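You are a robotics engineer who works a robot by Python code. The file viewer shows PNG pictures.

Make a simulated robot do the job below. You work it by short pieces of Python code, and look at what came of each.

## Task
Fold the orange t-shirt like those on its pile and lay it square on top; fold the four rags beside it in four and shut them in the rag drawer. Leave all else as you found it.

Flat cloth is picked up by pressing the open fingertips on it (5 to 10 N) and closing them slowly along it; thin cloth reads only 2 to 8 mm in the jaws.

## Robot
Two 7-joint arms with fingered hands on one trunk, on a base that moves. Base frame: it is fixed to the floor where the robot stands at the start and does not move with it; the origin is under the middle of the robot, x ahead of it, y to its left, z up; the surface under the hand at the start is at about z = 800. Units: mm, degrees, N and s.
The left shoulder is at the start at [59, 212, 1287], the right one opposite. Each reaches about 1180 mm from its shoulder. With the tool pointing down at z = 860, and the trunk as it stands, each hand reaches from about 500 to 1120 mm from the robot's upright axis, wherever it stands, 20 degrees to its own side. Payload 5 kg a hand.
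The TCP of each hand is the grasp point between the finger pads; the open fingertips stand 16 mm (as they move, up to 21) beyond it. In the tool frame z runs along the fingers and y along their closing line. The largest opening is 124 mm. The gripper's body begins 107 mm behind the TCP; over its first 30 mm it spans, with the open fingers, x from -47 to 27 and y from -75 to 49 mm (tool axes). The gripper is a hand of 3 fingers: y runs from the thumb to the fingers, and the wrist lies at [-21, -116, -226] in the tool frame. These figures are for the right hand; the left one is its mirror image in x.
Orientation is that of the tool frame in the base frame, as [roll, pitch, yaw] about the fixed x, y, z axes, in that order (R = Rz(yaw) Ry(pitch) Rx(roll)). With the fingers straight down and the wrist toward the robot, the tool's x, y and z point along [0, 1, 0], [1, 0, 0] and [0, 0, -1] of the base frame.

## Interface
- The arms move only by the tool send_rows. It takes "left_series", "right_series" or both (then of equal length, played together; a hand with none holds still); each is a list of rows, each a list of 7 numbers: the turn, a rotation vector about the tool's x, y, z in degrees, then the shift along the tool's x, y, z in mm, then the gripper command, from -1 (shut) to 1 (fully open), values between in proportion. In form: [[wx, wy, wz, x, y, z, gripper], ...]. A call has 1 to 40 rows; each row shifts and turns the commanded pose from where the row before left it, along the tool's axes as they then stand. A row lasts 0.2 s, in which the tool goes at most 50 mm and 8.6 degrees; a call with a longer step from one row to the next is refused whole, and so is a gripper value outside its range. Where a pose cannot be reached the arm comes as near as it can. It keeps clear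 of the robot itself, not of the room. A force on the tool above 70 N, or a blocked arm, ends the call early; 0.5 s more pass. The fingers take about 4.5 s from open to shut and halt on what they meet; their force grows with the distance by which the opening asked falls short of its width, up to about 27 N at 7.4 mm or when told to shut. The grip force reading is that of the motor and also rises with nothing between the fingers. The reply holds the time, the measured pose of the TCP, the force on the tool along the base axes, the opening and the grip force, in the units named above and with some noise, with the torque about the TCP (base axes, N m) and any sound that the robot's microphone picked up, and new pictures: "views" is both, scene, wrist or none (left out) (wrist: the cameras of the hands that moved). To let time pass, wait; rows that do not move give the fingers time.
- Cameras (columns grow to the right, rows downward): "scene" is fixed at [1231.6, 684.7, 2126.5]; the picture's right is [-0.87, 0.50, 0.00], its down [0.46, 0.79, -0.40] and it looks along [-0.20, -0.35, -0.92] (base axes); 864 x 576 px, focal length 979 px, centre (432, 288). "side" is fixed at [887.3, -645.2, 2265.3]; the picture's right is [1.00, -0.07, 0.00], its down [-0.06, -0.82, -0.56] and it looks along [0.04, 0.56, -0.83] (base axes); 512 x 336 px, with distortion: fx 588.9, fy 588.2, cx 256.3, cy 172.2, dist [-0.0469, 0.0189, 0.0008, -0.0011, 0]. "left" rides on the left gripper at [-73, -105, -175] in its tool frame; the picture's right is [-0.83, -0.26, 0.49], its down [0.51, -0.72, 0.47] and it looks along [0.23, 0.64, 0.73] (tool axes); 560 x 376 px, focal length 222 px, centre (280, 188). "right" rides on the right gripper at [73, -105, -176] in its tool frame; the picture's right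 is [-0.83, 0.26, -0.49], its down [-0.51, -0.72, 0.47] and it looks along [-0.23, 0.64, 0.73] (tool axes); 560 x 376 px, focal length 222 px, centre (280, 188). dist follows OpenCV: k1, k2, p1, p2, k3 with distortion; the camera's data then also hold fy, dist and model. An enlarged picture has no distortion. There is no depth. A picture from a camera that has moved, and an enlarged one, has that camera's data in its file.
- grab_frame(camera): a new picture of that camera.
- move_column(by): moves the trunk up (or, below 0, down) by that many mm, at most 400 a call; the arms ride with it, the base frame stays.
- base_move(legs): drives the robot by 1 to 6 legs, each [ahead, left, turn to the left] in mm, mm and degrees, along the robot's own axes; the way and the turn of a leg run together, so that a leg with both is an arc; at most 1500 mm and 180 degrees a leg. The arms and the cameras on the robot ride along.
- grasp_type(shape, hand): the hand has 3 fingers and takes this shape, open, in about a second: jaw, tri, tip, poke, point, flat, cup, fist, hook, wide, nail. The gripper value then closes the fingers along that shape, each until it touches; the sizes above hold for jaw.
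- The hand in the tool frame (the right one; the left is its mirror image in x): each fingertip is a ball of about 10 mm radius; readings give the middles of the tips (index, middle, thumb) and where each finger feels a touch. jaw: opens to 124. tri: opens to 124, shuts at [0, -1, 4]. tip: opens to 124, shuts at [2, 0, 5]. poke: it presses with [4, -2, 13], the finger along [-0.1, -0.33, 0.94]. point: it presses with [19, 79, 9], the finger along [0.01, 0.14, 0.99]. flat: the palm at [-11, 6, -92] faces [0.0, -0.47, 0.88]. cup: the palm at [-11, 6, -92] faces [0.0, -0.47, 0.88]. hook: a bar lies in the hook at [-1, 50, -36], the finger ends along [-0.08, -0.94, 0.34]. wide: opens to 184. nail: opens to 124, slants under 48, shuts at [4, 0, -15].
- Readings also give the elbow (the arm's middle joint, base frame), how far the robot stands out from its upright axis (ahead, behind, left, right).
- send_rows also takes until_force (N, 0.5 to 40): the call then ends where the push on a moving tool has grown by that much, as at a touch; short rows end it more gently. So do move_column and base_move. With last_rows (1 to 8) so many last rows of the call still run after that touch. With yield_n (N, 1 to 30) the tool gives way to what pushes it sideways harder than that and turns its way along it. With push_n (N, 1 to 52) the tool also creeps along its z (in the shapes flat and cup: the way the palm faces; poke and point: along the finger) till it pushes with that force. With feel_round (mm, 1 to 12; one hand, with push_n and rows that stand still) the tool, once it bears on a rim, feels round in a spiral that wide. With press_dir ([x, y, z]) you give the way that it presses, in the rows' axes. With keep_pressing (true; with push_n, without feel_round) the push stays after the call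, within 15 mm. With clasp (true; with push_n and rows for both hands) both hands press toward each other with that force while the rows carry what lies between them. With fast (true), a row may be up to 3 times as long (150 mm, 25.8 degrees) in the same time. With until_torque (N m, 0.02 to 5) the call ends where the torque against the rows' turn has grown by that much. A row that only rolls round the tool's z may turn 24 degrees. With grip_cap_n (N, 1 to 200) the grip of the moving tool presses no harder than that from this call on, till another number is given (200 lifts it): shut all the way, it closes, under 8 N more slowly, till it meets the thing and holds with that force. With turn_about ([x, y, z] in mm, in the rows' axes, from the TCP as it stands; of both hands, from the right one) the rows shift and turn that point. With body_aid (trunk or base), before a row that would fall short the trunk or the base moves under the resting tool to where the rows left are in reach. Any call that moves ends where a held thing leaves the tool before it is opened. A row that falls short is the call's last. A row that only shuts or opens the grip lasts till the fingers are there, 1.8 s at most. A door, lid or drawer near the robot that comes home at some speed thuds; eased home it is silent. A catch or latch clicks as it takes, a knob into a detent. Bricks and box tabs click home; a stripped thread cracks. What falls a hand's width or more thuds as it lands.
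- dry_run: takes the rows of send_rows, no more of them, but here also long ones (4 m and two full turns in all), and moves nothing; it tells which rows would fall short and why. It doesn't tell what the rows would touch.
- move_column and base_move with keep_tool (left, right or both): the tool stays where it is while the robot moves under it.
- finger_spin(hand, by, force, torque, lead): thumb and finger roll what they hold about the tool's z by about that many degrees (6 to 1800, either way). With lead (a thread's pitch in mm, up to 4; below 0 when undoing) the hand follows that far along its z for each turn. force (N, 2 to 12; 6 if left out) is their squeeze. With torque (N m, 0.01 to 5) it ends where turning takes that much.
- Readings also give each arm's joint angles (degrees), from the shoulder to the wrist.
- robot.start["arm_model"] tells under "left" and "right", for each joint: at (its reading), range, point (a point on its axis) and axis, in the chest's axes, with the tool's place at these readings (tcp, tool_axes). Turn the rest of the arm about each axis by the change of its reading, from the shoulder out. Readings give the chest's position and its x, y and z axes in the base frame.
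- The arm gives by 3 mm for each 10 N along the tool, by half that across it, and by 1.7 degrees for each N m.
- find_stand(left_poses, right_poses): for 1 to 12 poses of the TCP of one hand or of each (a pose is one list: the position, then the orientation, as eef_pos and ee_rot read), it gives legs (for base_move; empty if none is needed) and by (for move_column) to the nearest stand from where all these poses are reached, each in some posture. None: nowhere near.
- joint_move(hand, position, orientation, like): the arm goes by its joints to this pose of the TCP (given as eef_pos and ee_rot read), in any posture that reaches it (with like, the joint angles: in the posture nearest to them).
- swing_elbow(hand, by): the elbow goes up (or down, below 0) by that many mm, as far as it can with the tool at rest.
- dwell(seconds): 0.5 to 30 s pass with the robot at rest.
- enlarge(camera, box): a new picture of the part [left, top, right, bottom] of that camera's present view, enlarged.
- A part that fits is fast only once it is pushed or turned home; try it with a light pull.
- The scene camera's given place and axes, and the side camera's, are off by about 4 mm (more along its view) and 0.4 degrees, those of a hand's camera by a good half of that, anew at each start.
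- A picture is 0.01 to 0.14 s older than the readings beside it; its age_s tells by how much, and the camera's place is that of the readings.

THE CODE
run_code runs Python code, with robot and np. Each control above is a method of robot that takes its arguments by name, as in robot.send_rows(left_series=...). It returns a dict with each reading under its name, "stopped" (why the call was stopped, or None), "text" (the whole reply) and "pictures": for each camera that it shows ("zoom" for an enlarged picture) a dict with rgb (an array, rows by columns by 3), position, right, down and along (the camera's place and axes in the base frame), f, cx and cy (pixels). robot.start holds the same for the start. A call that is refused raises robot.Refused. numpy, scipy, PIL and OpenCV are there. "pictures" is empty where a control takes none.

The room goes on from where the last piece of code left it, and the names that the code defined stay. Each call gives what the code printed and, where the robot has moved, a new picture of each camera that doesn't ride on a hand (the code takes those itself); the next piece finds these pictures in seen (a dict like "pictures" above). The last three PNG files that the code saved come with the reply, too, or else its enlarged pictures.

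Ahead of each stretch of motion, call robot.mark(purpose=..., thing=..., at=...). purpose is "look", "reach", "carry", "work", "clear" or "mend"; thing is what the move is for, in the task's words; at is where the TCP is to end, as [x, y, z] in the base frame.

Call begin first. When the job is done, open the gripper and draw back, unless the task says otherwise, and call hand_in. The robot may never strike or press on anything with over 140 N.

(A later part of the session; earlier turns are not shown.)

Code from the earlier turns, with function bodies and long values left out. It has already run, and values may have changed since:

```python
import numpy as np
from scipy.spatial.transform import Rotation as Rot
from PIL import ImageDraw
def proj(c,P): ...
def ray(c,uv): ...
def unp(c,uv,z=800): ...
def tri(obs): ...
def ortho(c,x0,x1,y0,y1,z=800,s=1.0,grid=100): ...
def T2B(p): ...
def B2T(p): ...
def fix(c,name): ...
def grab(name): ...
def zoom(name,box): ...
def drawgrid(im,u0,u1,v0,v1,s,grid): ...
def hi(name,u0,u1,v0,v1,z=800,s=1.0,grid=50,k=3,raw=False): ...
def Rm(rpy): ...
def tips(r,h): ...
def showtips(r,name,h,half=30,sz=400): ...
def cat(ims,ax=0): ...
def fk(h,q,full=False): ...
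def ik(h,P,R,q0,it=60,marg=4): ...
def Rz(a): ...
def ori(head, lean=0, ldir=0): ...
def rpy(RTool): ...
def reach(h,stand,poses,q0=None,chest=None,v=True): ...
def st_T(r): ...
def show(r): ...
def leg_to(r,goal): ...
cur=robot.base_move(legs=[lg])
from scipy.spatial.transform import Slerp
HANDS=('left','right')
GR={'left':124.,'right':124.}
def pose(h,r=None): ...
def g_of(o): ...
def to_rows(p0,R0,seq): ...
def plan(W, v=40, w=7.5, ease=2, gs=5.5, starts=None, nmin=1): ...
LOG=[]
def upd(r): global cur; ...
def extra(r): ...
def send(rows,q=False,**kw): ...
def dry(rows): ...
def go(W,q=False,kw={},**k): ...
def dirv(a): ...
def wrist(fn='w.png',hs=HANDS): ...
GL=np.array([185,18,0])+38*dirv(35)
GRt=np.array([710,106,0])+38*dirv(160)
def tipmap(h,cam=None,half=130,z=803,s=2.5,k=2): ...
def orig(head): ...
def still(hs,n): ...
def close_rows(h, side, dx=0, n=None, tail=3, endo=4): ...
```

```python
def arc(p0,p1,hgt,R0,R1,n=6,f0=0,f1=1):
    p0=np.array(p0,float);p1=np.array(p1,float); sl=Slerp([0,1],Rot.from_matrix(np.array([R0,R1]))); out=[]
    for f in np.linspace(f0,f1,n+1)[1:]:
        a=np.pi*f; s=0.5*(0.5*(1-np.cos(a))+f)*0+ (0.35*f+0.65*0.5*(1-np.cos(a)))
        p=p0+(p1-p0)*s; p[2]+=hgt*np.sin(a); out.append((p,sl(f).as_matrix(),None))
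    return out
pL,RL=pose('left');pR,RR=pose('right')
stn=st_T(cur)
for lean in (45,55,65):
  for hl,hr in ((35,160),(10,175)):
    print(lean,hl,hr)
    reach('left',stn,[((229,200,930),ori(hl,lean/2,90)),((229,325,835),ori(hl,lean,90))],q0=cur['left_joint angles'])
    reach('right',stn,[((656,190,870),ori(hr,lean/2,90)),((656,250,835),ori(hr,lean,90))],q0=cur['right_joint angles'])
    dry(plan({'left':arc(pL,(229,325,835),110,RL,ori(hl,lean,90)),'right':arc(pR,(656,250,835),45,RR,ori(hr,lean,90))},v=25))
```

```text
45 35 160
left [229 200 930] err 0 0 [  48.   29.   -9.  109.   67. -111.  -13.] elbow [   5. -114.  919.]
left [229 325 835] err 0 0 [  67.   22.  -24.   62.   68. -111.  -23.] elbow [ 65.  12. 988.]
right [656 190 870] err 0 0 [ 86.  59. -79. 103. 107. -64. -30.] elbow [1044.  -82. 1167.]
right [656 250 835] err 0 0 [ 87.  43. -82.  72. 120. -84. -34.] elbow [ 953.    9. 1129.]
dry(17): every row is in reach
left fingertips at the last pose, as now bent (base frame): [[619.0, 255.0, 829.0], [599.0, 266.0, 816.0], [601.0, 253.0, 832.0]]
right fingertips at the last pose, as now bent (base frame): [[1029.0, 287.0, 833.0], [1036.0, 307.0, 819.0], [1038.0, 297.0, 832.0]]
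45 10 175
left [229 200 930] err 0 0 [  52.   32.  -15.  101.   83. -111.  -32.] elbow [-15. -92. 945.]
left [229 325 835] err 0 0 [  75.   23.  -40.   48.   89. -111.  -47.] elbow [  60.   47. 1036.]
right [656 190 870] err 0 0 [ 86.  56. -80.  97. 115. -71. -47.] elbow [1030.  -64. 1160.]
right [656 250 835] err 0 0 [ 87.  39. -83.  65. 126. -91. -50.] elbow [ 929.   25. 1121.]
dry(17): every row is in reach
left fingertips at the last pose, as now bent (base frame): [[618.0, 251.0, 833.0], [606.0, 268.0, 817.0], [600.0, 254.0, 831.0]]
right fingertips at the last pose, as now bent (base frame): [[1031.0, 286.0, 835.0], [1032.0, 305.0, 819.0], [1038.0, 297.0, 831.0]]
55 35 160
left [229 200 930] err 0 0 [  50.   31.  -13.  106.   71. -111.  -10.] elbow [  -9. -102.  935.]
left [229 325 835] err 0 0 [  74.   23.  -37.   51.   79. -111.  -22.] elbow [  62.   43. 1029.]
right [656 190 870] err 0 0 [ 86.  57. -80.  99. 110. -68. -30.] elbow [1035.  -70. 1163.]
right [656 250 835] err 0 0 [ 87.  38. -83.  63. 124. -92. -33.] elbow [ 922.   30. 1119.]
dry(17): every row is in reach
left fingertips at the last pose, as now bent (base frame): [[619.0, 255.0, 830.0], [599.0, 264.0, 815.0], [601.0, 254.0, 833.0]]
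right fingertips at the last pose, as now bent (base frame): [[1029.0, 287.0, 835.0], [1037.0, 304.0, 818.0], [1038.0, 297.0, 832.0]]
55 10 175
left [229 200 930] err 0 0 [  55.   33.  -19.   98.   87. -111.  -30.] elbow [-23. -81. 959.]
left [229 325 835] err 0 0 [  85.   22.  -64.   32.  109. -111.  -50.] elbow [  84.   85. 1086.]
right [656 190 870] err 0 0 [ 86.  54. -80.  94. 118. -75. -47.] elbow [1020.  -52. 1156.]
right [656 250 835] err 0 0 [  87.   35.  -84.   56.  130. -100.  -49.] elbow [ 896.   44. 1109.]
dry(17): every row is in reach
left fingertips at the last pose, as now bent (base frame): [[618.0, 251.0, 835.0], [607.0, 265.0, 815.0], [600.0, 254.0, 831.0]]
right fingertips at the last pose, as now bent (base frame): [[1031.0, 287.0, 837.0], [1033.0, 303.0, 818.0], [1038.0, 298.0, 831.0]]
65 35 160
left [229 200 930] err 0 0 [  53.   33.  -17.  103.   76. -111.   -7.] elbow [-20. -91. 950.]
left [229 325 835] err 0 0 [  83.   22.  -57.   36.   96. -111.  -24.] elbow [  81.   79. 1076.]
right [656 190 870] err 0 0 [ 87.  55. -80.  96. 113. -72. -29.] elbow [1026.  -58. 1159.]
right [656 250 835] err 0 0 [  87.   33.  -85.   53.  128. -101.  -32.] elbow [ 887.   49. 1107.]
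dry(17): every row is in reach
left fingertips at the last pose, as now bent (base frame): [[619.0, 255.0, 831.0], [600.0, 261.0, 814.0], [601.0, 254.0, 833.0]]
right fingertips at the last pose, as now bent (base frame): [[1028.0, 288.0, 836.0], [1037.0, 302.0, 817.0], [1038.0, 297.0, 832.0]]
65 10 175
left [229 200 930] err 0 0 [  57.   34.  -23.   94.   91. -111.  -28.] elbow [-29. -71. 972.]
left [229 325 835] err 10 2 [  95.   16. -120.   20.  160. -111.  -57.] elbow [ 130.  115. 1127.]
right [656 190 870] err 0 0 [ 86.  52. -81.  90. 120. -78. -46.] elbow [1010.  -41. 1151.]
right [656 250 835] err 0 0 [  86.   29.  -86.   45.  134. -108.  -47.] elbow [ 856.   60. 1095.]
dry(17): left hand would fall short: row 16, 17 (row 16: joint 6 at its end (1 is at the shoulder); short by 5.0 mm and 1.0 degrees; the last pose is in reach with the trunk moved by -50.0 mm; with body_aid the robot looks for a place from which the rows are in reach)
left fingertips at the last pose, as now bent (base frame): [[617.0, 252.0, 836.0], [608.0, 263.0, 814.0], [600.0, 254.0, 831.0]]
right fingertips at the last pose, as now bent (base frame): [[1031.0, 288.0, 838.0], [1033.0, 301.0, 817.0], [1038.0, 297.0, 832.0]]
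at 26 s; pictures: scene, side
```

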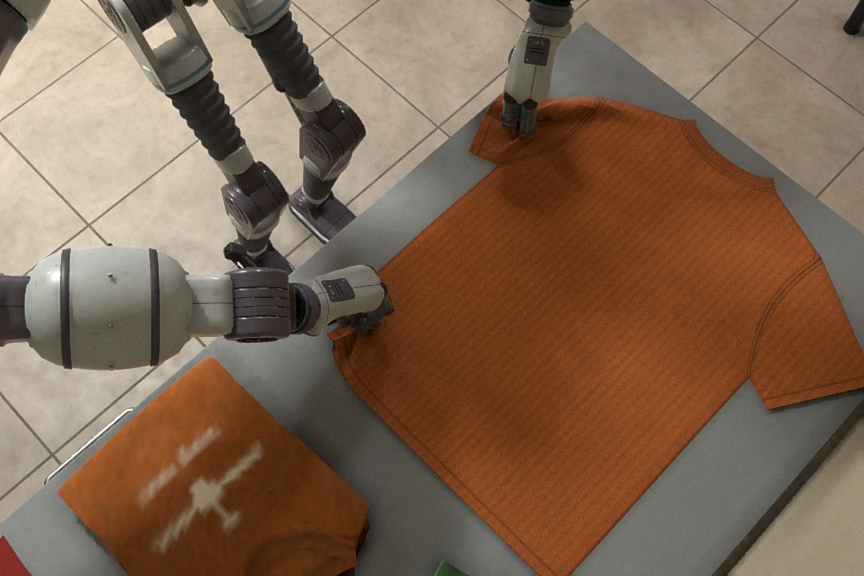

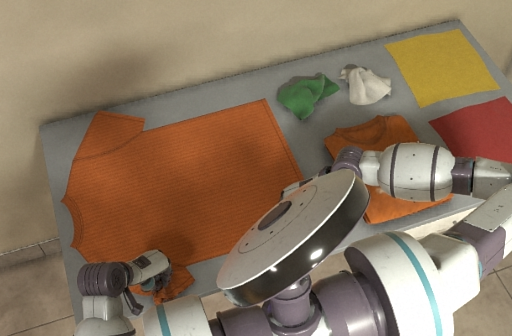

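```python
eL,eR=(229,325,835),(656,250,835); ReL,ReR=ori(35,50,90),ori(160,50,90)
go({'left':arc(pL,eL,105,RL,ReL,f1=0.7),'right':arc(pR,eR,45,RR,ReR,f1=0.7)},v=22)
cat([grab('left')['rgb'],grab('right')['rgb']],1).save('b.png')
hi('scene',0,800,0,620,s=1.5,k=2).save('a.png')
```

```text
>> ["left joints allow a turn about the tool's z of: [190.0, -70.0]", "right joints allow a turn about the tool's z of: [170.0, -170.0]", 'stopped in row 5 (right hand): the held thing left the tool; the commanded pose is now the measured one']
t=27.1 stopped: stopped in row 5 (right hand): the held thing left the tool; the commanded pose is now the measured one stand [ 438.9 -384.2   89.6] chest z 1294.2
  left [228.9  97.9 883.8] head 35 z [ 0.01 -0.18 -0.98] F [ 0.1 -0.2 -0.5] open 2.9 gf 27.1 q [27, 32, -2, 129, 62, -99, -18] el [ -25. -259.  885.]
  right [657.8 146.5 846.1] head 160 z [-0.02 -0.19 -0.98] F [-0.2 -0.  -0.1] open 0.2 gf 12.6 q [80, 67, -79, 115, 96, -51, -29] el [1079. -139. 1173.]
at 28 s; pictures: scene, side, b.png, a.png
```

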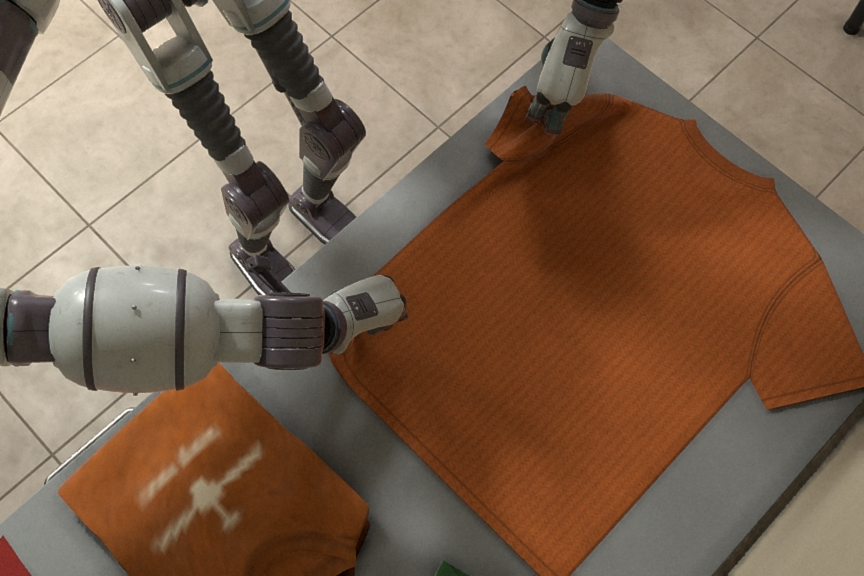

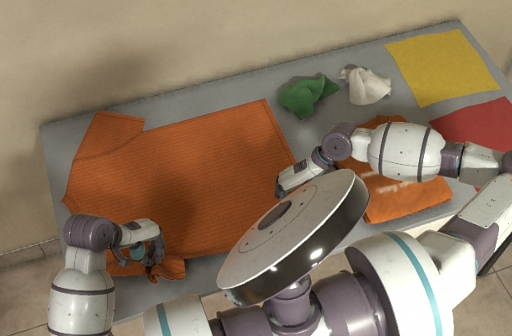

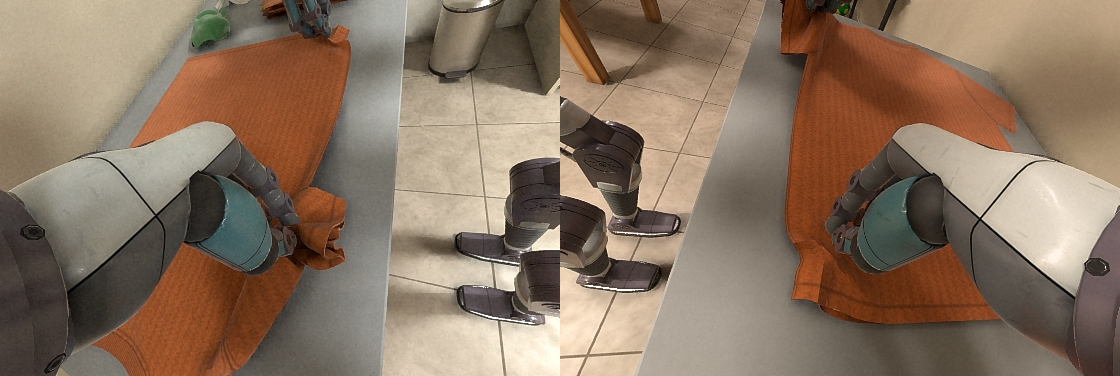

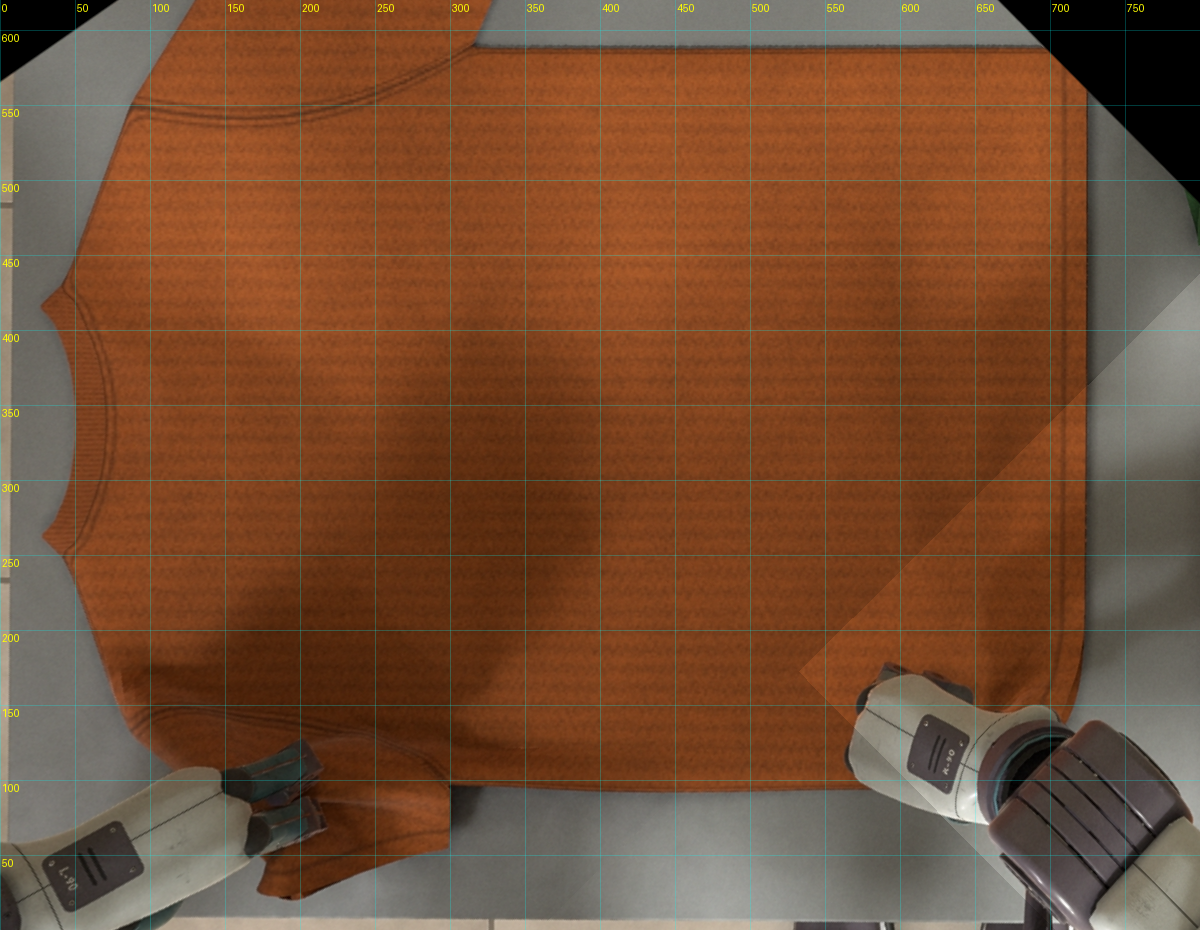

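```python
for h in HANDS: print(h,cur[h+'_fingertips'],B2T(tips(cur,h)).round(1))
cat([zoom('left',[220,150,400,290])['rgb'],zoom('right',[190,200,370,340])['rgb']],1).save('b.png')
cat([tipmap('right'),zoom('left',[270,0,370,67])['rgb']],1).save('a.png')
print([k for k in cur.keys()])
print(LOG[-2]['text'])
```

```text
left [[-10.8, 9.8, 4.9], [14.8, 8.0, 2.7], [-1.9, -5.1, 1.4]] [[243.2  93.9 879.7]
 [227.  113.8 878.1]
 [225.9  93.2 883.2]]
right [[10.9, 8.9, 5.2], [-15.2, 4.5, 2.2], [0.3, -1.6, 0.0]] [[645.6 138.5 842.5]
 [658.7 161.7 841. ]
 [659.2 145.7 846.2]]
['stopped', 'text', 'time', 'left_eef_pos', 'left_ee_rot', 'left_wrist_force', 'left_torque', 'left_opening', 'left_grip_force', 'left_shape', 'left_fingertips', 'left_joint angles', 'left_elbow', 'right_eef_pos', 'right_ee_rot', 'right_wrist_force', 'right_torque', 'right_opening', 'right_grip_force', 'right_shape', 'right_fingertips', 'right_joint angles', 'right_elbow', 'trunk travel left (down, up)', 'robot x, y, heading', 'stands out', 'chest position', 'chest axes', 'pictures', "left joints allow a turn about the tool's z of", "right joints allow a turn about the tool's z of", 'left_mean force', 'right_mean force', 'stopped in row 5 (right hand)']
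time: 21.7
left_eef_pos: [676.2, -1.5, 816.5]
left_ee_rot: [178.5, 0.2, 140.3]
left_wrist_force: [1.3, -0.4, 9.2]
left_mean force: [0.71, -0.07, 8.68]
left_torque: [0.03, -0.1, 0.02]
left_opening: 3.5
left_grip_force: 27.0
left_shape: jaw
left_fingertips: [[-8.3, 11.7, 4.6], [14.8, 8.0, 2.7], [0.4, -6.7, 0.4]]
left_joint angles: [9.9, 23.8, 5.4, 133.6, 52.2, -87.9, -34.6]
left_elbow: [604.1, -482.0, 853.0]
right_eef_pos: [1069.4, 179.7, 817.1]
right_ee_rot: [178.6, 0.2, -94.6]
right_wrist_force: [0.4, 1.3, 7.3]
right_mean force: [1.17, 0.5, 8.23]
right_torque: [-0.03, 0.04, -0.01]
right_opening: 3.5
right_grip_force: 26.7
right_shape: jaw
right_fingertips: [[10.0, 9.6, 4.2], [-15.0, 6.0, 2.6], [0.3, -1.6, 0.0]]
right_joint angles: [75.5, 70.8, -81.2, 121.2, 82.5, -38.1, -27.4]
right_elbow: [1570.0, 5.0, 1176.0]
left joints allow a turn about the tool's z of: [230.0, -60.0]
right joints allow a turn about the tool's z of: [160.0, -180.0]
trunk travel left (down, up): [-477.0, 87.0]
robot x, y, heading: [994.6, -371.7, 105.0]
stands out: [560.0, 260.0, 490.0, 740.0]
chest position: [986.7, -334.3, 1294.5]
chest axes: [[-0.2413, 0.8907, -0.3852], [-0.9652, -0.2614, 0.0002], [-0.1005, 0.3719, 0.9228]]
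at 28 s; pictures: b.png, a.png
```

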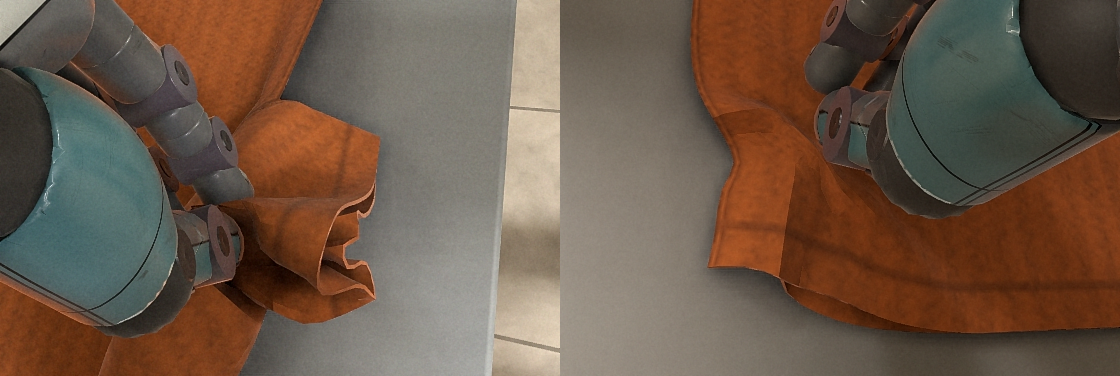

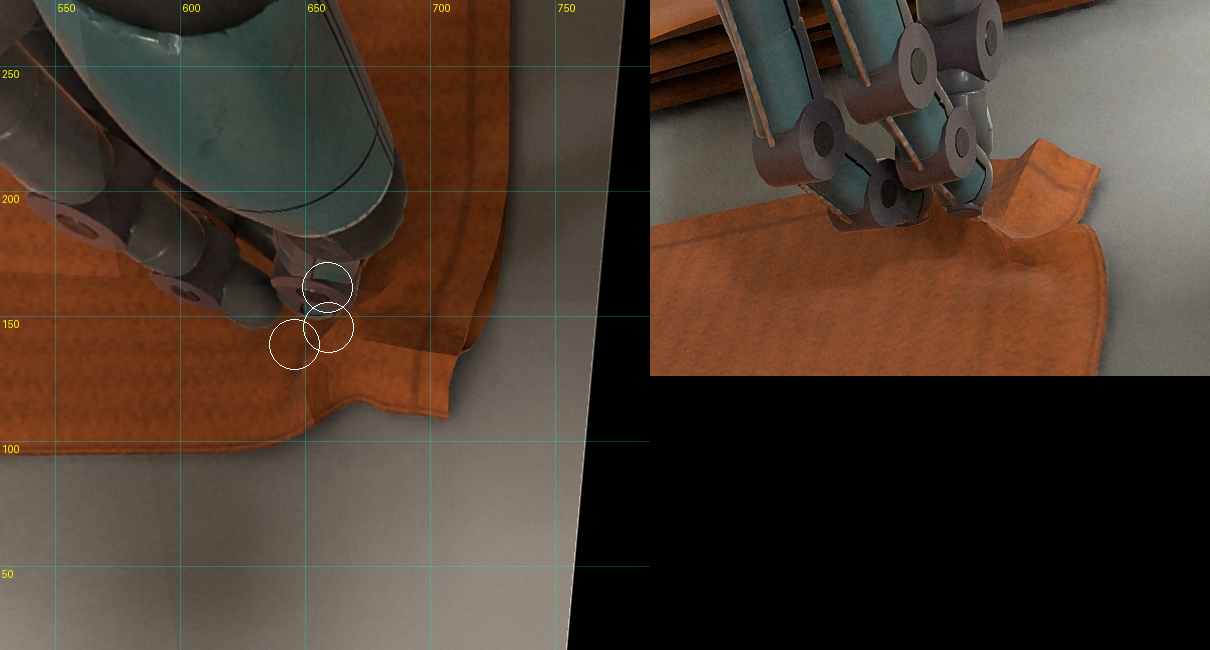

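```python
robot.mark(purpose='mend',thing='orange t-shirt',at=list(T2B((682,124,818)).round()))
GR['right']=0
go({'right':[((678,128,846),ori(172,2,90),62),((682,124,824),ori(176,2,356),76)]},ease=1)
r=send(still(['right'],4),push_n=8)
print(cur['right_fingertips'],B2T(tips(cur,'right')).round(1),cur['right_torque'])
cat([tipmap('right'),zoom('left',[270,0,370,67])['rgb']],1).save('a.png')
```

```text
>> ["right joints allow a turn about the tool's z of: [180.0, -160.0]"]
t=31.2 stopped: None stand [ 438.8 -384.1   89.6] chest z 1294.0
  left [229.   98.7 883.5] head 35 z [ 0.01 -0.18 -0.98] F [ 0.2 -0.1 -0.4] open 2.9 gf 27.0 q [27, 32, -2, 129, 62, -99, -18] el [ -25. -261.  885.]
  right [681.4 124.6 824.4] head 176 z [-0.03  0.   -1.  ] F [ 0.1 -0.   0.1] open 71.3 gf 0.0 q [75, 71, -78, 117, 100, -48, -55] el [1093. -173. 1176.]
  >> ['left_mean force: [0.2, -0.13, -0.47]', 'right_mean force: [-0.13, -0.32, 4.95]', 'right_touch: [-, -, [5.4, -55.6, 16.1]]', "right joints allow a turn about the tool's z of: [180.0, -160.0]"]
t=32.6 stopped: None stand [ 438.8 -384.1   89.6] chest z 1294.2
  left [228.6  97.7 883.1] head 35 z [ 0.01 -0.18 -0.98] F [ 0.2 -0.1 -0.8] open 2.9 gf 26.5 q [27, 32, -2, 129, 62, -99, -18] el [ -25. -261.  885.]
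  right [680.7 124.8 818.2] head 176 z [-0.02 -0.   -1.  ] F [-0.7 -0.7 10.5] open 76.6 gf 0.1 q [75, 70, -78, 116, 99, -47, -55] el [1092. -171. 1173.]
[[9.3, 46.8, 5.5], [-15.8, 47.3, 5.3], [-0.7, -48.9, 3.7]] [[633.2 118.8 813.7]
 [634.5 143.9 813.9]
 [729.4 122.1 813.5]] [0.04, -0.49, -0.05]
at 33 s; pictures: scene, side, a.png
```

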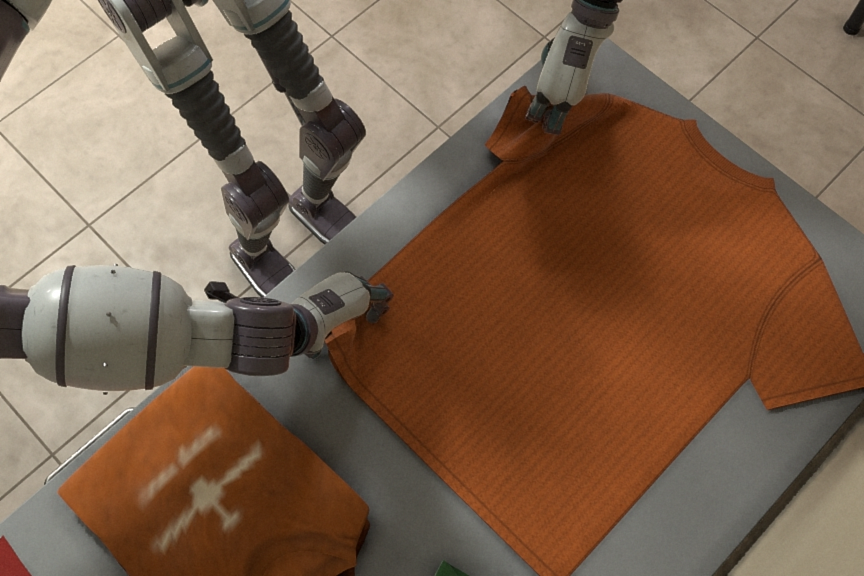

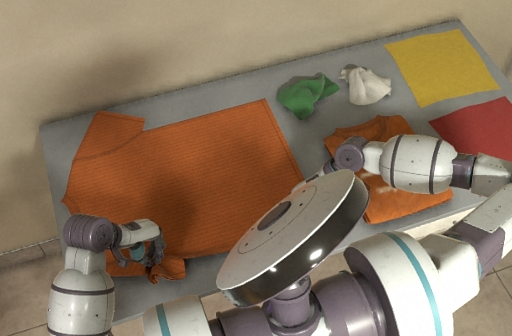

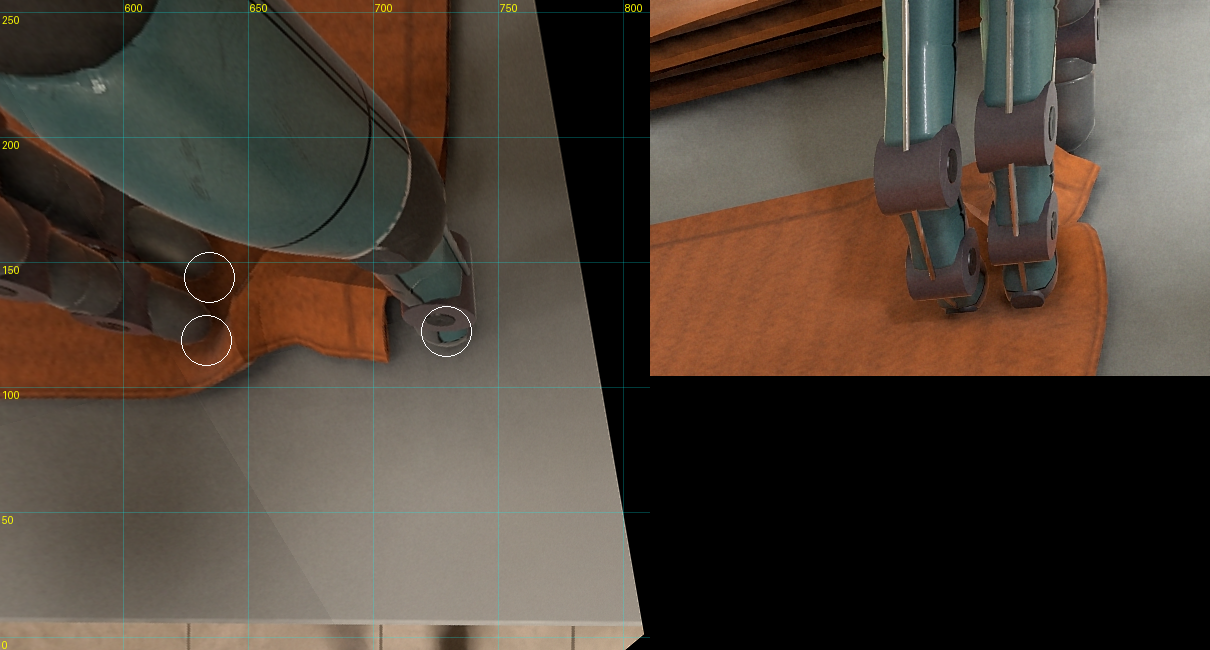

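```python
cr_=close_rows('right',1)
r=send({'right':cr_[:13]},push_n=8)
print(cur['right_fingertips'],B2T(tips(cur,'right')).round(1),cur['right_torque'])
cat([zoom('right',[190,200,370,340])['rgb'],zoom('left',[270,0,370,67])['rgb']],1).save('a.png')
```

```text
>> ["right joints allow a turn about the tool's z of: [140.0, -170.0]"]
t=35.8 stopped: None stand [ 438.8 -384.1   89.7] chest z 1294.2
  left [228.5  97.8 883.5] head 35 z [ 0.01 -0.18 -0.98] F [ 0.1 -0.4 -0.3] open 2.9 gf 27.3 q [27, 32, -2, 129, 62, -99, -18] el [ -25. -261.  885.]
  right [654.6 126.8 815.7] head 176 z [-0.04  0.   -1.  ] F [-0.3 -0.3  8.9] open 17.2 gf 4.2 q [74, 68, -78, 117, 97, -46, -52] el [1084. -158. 1162.]
[[7.8, 13.2, 2.9], [-14.2, 15.0, 2.3], [1.7, -9.8, 1.0]] [[640.7 119.9 813.3]
 [640.5 142.  814. ]
 [664.2 124.4 814.3]] [0.02, 0.1, 0.01]
at 36 s; pictures: scene, side, a.png
```

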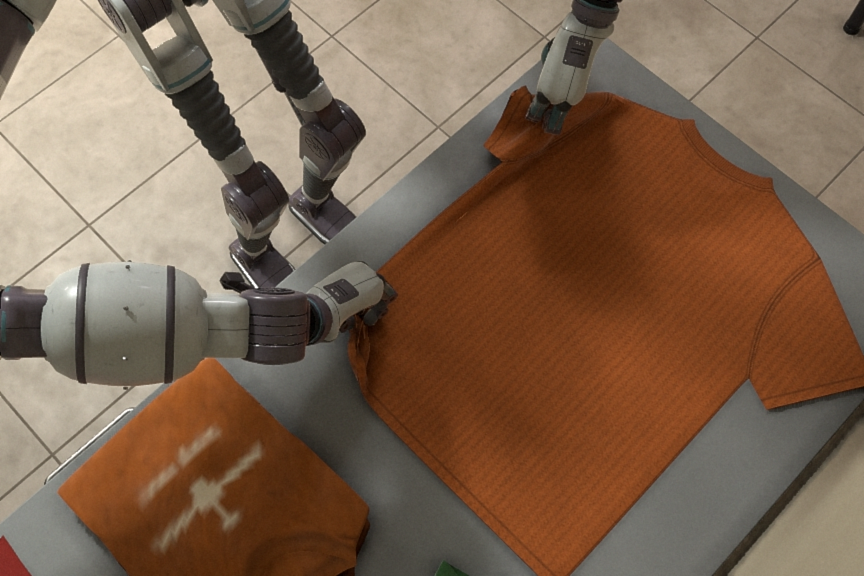

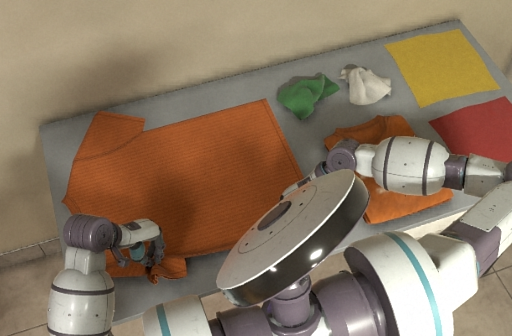

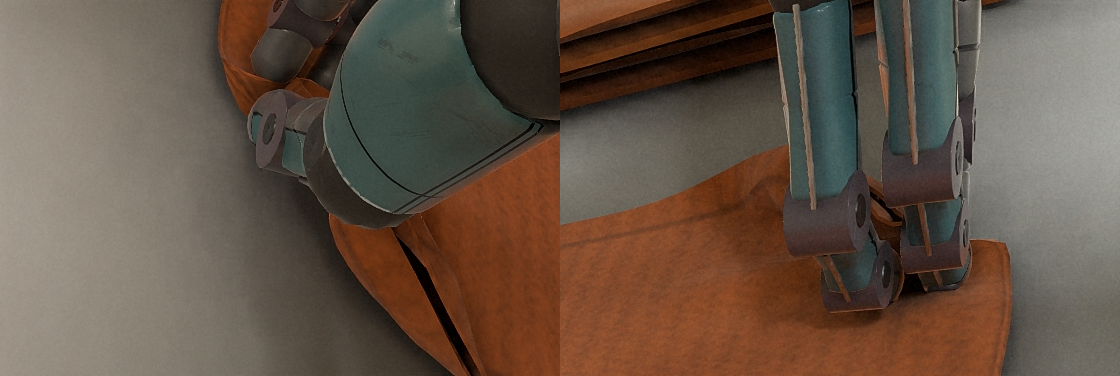

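```python
r=send({'right':close_rows('right',0.6,tail=2)},push_n=6)
print(cur['right_fingertips'])
robot.mark(purpose='work',thing='orange t-shirt',at=list(T2B((229,325,835)).round()))
go({'left':[((229,115,895),ori(35,14,90),None),((229,180,922),ori(35,25,90),None),((229,255,905),ori(35,36,90),None)],
    'right':[((650,140,845),ori(174,10,90),None),((652,175,868),ori(170,23,90),None),((654,215,866),ori(166,36,90),None)]},v=20)
cat([grab('left')['rgb'],grab('right')['rgb']],1).save('b.png')
hi('scene',0,800,0,620,s=1.5,k=2).save('a.png')
```

```text
>> ['left_mean force: [0.23, -0.25, -0.33]', 'right_mean force: [0.32, -0.06, 6.56]', "right joints allow a turn about the tool's z of: [140.0, -170.0]"]
t=38.6 stopped: None stand [ 438.8 -384.1   89.7] chest z 1294.2
  left [228.7  98.  883.6] head 35 z [ 0.01 -0.18 -0.98] F [ 0.  -0.2 -0.2] open 2.9 gf 27.0 q [27, 32, -2, 129, 62, -99, -18] el [ -25. -261.  885.]
  right [648.5 127.1 816.9] head 176 z [-0.04  0.   -1.  ] F [-0.2  0.6  7.9] open 7.0 gf 26.7 q [74, 68, -78, 117, 96, -46, -51] el [1081. -155. 1159.]
[[8.6, 11.7, 4.2], [-15.5, 12.0, 3.6], [0.7, -8.0, 1.6]]
  >> ["left joints allow a turn about the tool's z of: [90.0, -190.0]", "right joints allow a turn about the tool's z of: [220.0, -120.0]"]
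t=41.5 stopped: None stand [ 438.8 -384.1   89.7] chest z 1294.1
  left [229.5 255.7 904.9] head 29 z [ 0.   -0.59 -0.81] F [ 0.2 -0.3 -1.9] open 2.9 gf 27.1 q [63, 38, -33, 90, 84, -101, -11] el [ -46.  -47. 1009.]
  right [654.1 215.3 862.8] head 169 z [ 0.01 -0.59 -0.81] F [-0.1 -0.2 -0.1] open 7.0 gf 27.4 q [86, 50, -78, 87, 116, -79, -36] el [ 998.  -28. 1140.]
at 42 s; pictures: scene, side, b.png, a.png
```

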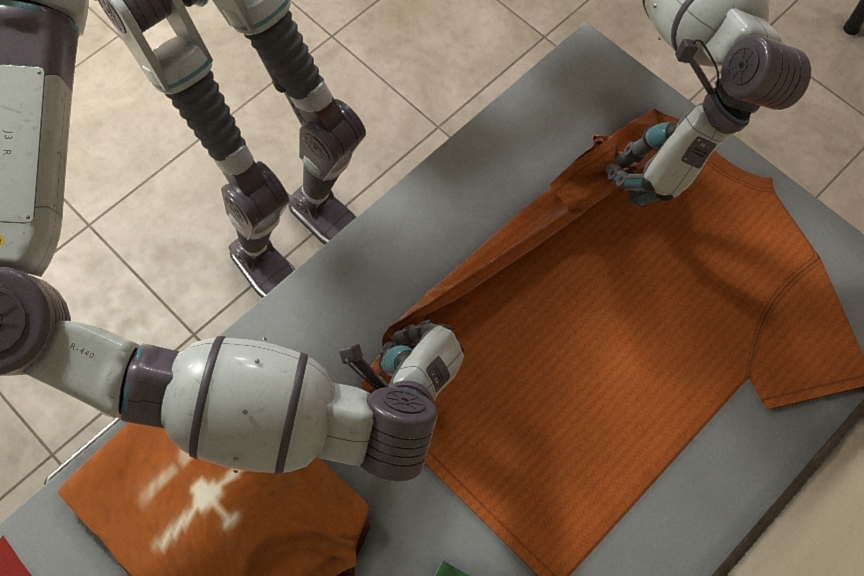

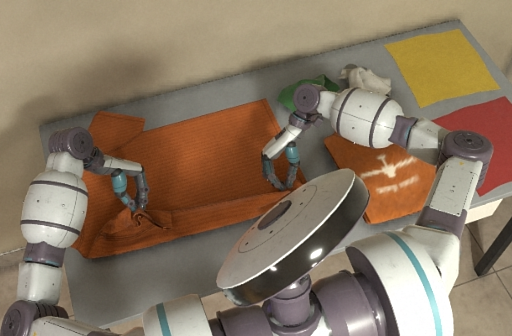

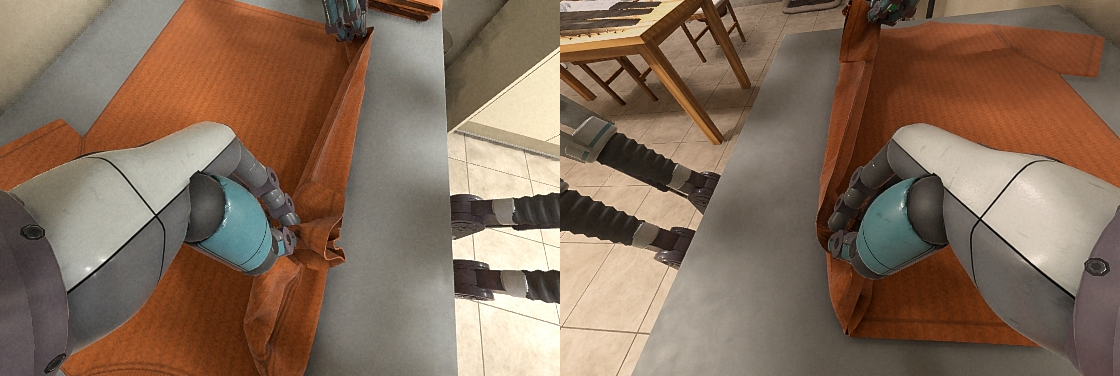

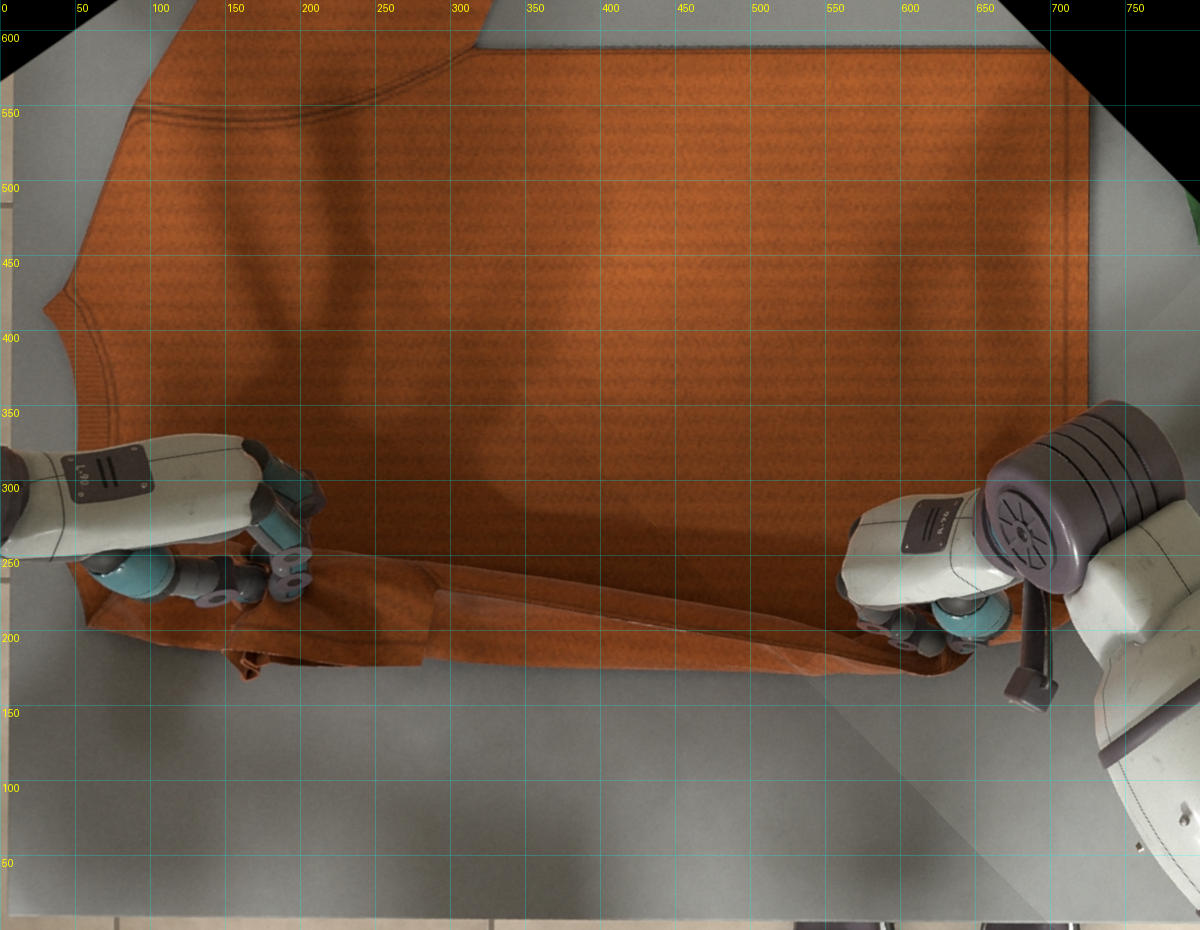

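```python
W={'left':[((229,305,875),ori(33,50,90),None),((227,335,842),ori(30,60,90),None)],
    'right':[((655,242,852),ori(166,49,90),None),((655,262,835),ori(166,58,90),None)]}
rows=plan(W,v=20); t=dry(rows)
if 'every row' in t:
    send(rows)
cat([zoom('left',[200,130,420,300])['rgb'],zoom('right',[150,160,370,340])['rgb']],1).save('b.png')
cat([hi('scene',0,800,130,480,s=1.5,k=2),hi('side',0,800,130,480,s=1.5,k=3)]).save('a.png')
```

```text
dry(8): every row is in reach
left fingertips at the last pose, as now bent (base frame): [[616.0, 263.0, 843.0], [598.0, 271.0, 826.0], [597.0, 262.0, 844.0]]
right fingertips at the last pose, as now bent (base frame): [[1021.0, 298.0, 837.0], [1024.0, 312.0, 817.0], [1040.0, 307.0, 836.0]]
  >> ["left joints allow a turn about the tool's z of: [10.0, -140.0]", "right joints allow a turn about the tool's z of: [170.0, -30.0]"]
t=43.9 stopped: None stand [ 438.8 -384.2   89.7] chest z 1294.0
  left [226.1 334.3 841.8] head 16 z [ 0.   -0.87 -0.5 ] F [ 0.7 -0.6 -2.6] open 2.9 gf 27.0 q [81, 21, -49, 38, 90, -112, -29] el [  81.   75. 1069.]
  right [654.8 261.5 834.2] head 173 z [-0.   -0.85 -0.52] F [ 0.1 -0.1  0. ] open 6.8 gf 27.0 q [86, 34, -80, 54, 126, -100, -39] el [ 889.   47. 1101.]
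at 45 s; pictures: scene, side, b.png, a.png
```

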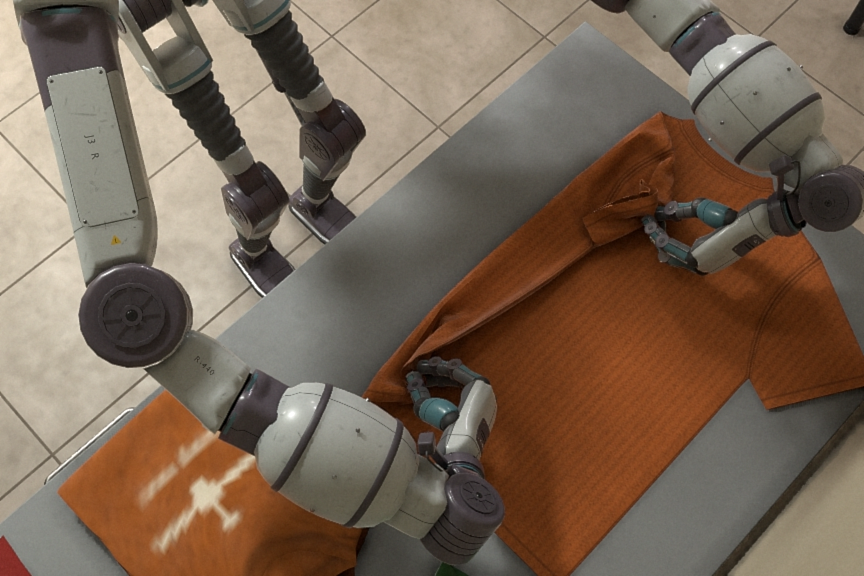

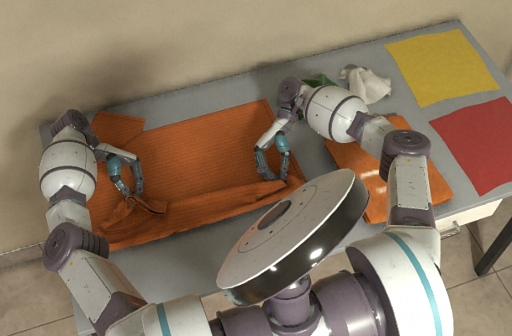

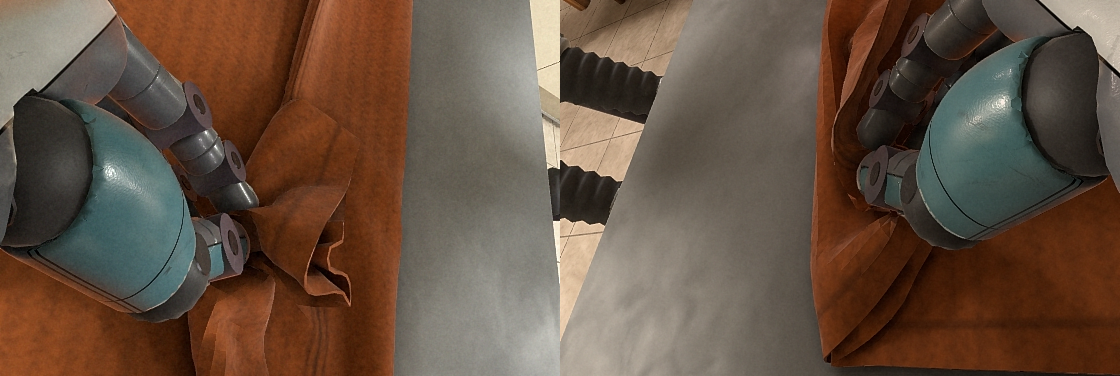

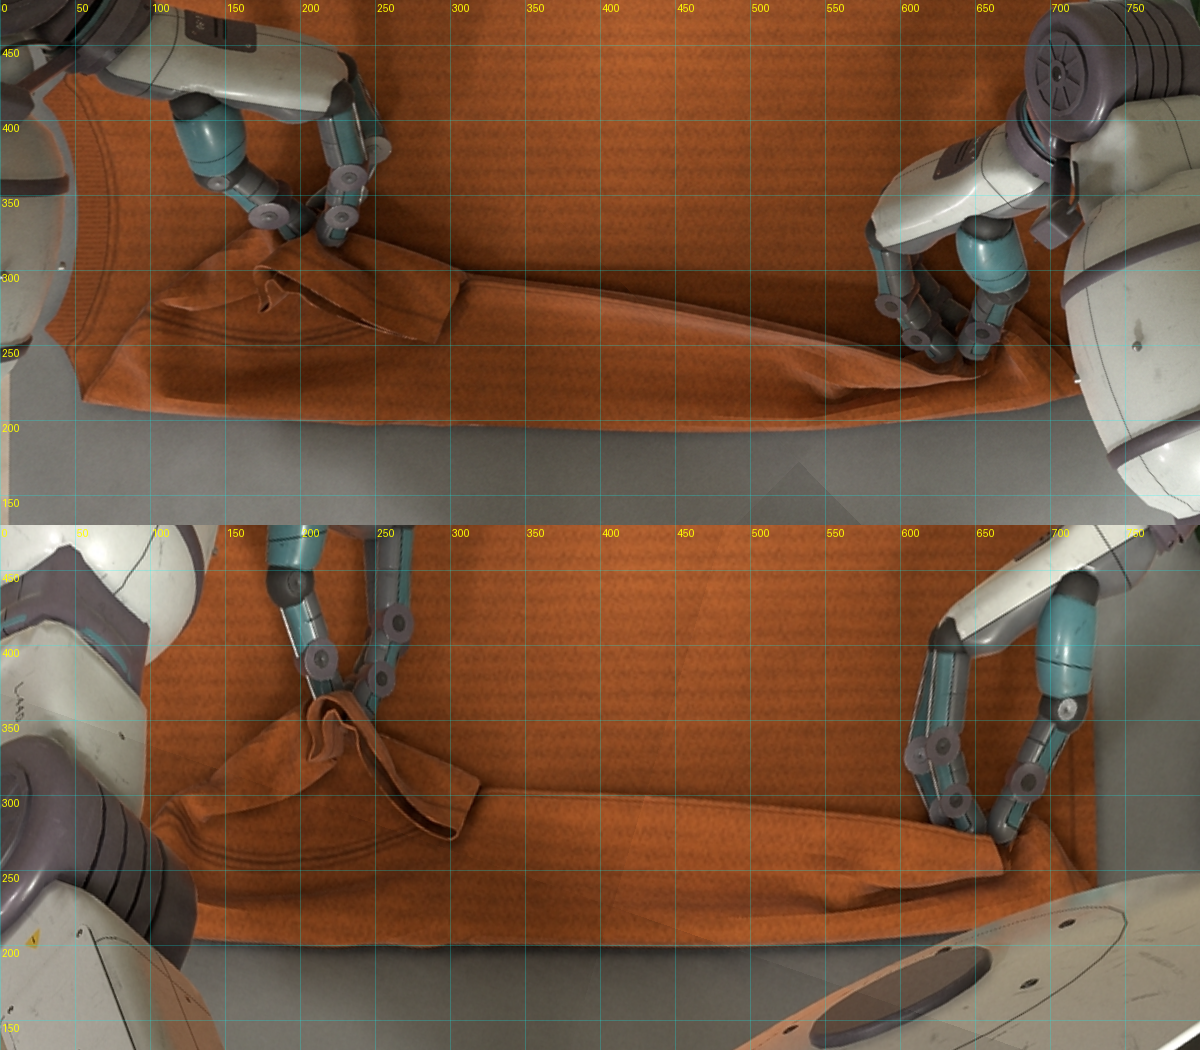

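```python
robot.mark(purpose='clear',thing='orange t-shirt',at=list(T2B((227,380,890)).round()))
go({'left':[((226,335,845),None,30),((226,375,885),ori(35,45,90),60)],
    'right':[((660,262,837),None,36),((662,300,880),ori(160,42,90),62)]},v=20,ease=1)
cat([grab('left')['rgb'],grab('right')['rgb']],1).save('b.png')
cat([hi('scene',0,800,130,480,s=1.5,k=2),hi('side',0,800,130,480,s=1.5,k=3)]).save('a.png')
```

```text
>> ["left joints allow a turn about the tool's z of: [30.0, -150.0]", "right joints allow a turn about the tool's z of: [180.0, -50.0]"]
t=49.5 stopped: None stand [ 438.8 -384.1   89.6] chest z 1294.0
  left [226.5 374.9 884.7] head 27 z [-0.   -0.71 -0.7 ] F [ 0.4 -0.2 -2.1] open 57.4 gf 0.0 q [82, 26, -47, 52, 86, -104, -24] el [  42.   65. 1081.]
  right [662.7 300.  880.9] head 164 z [-0.   -0.67 -0.75] F [ 0.2 -0.1 -0.1] open 59.0 gf 0.1 q [90, 41, -79, 68, 118, -88, -35] el [ 940.   31. 1146.]
at 50 s; pictures: scene, side, b.png, a.png
```

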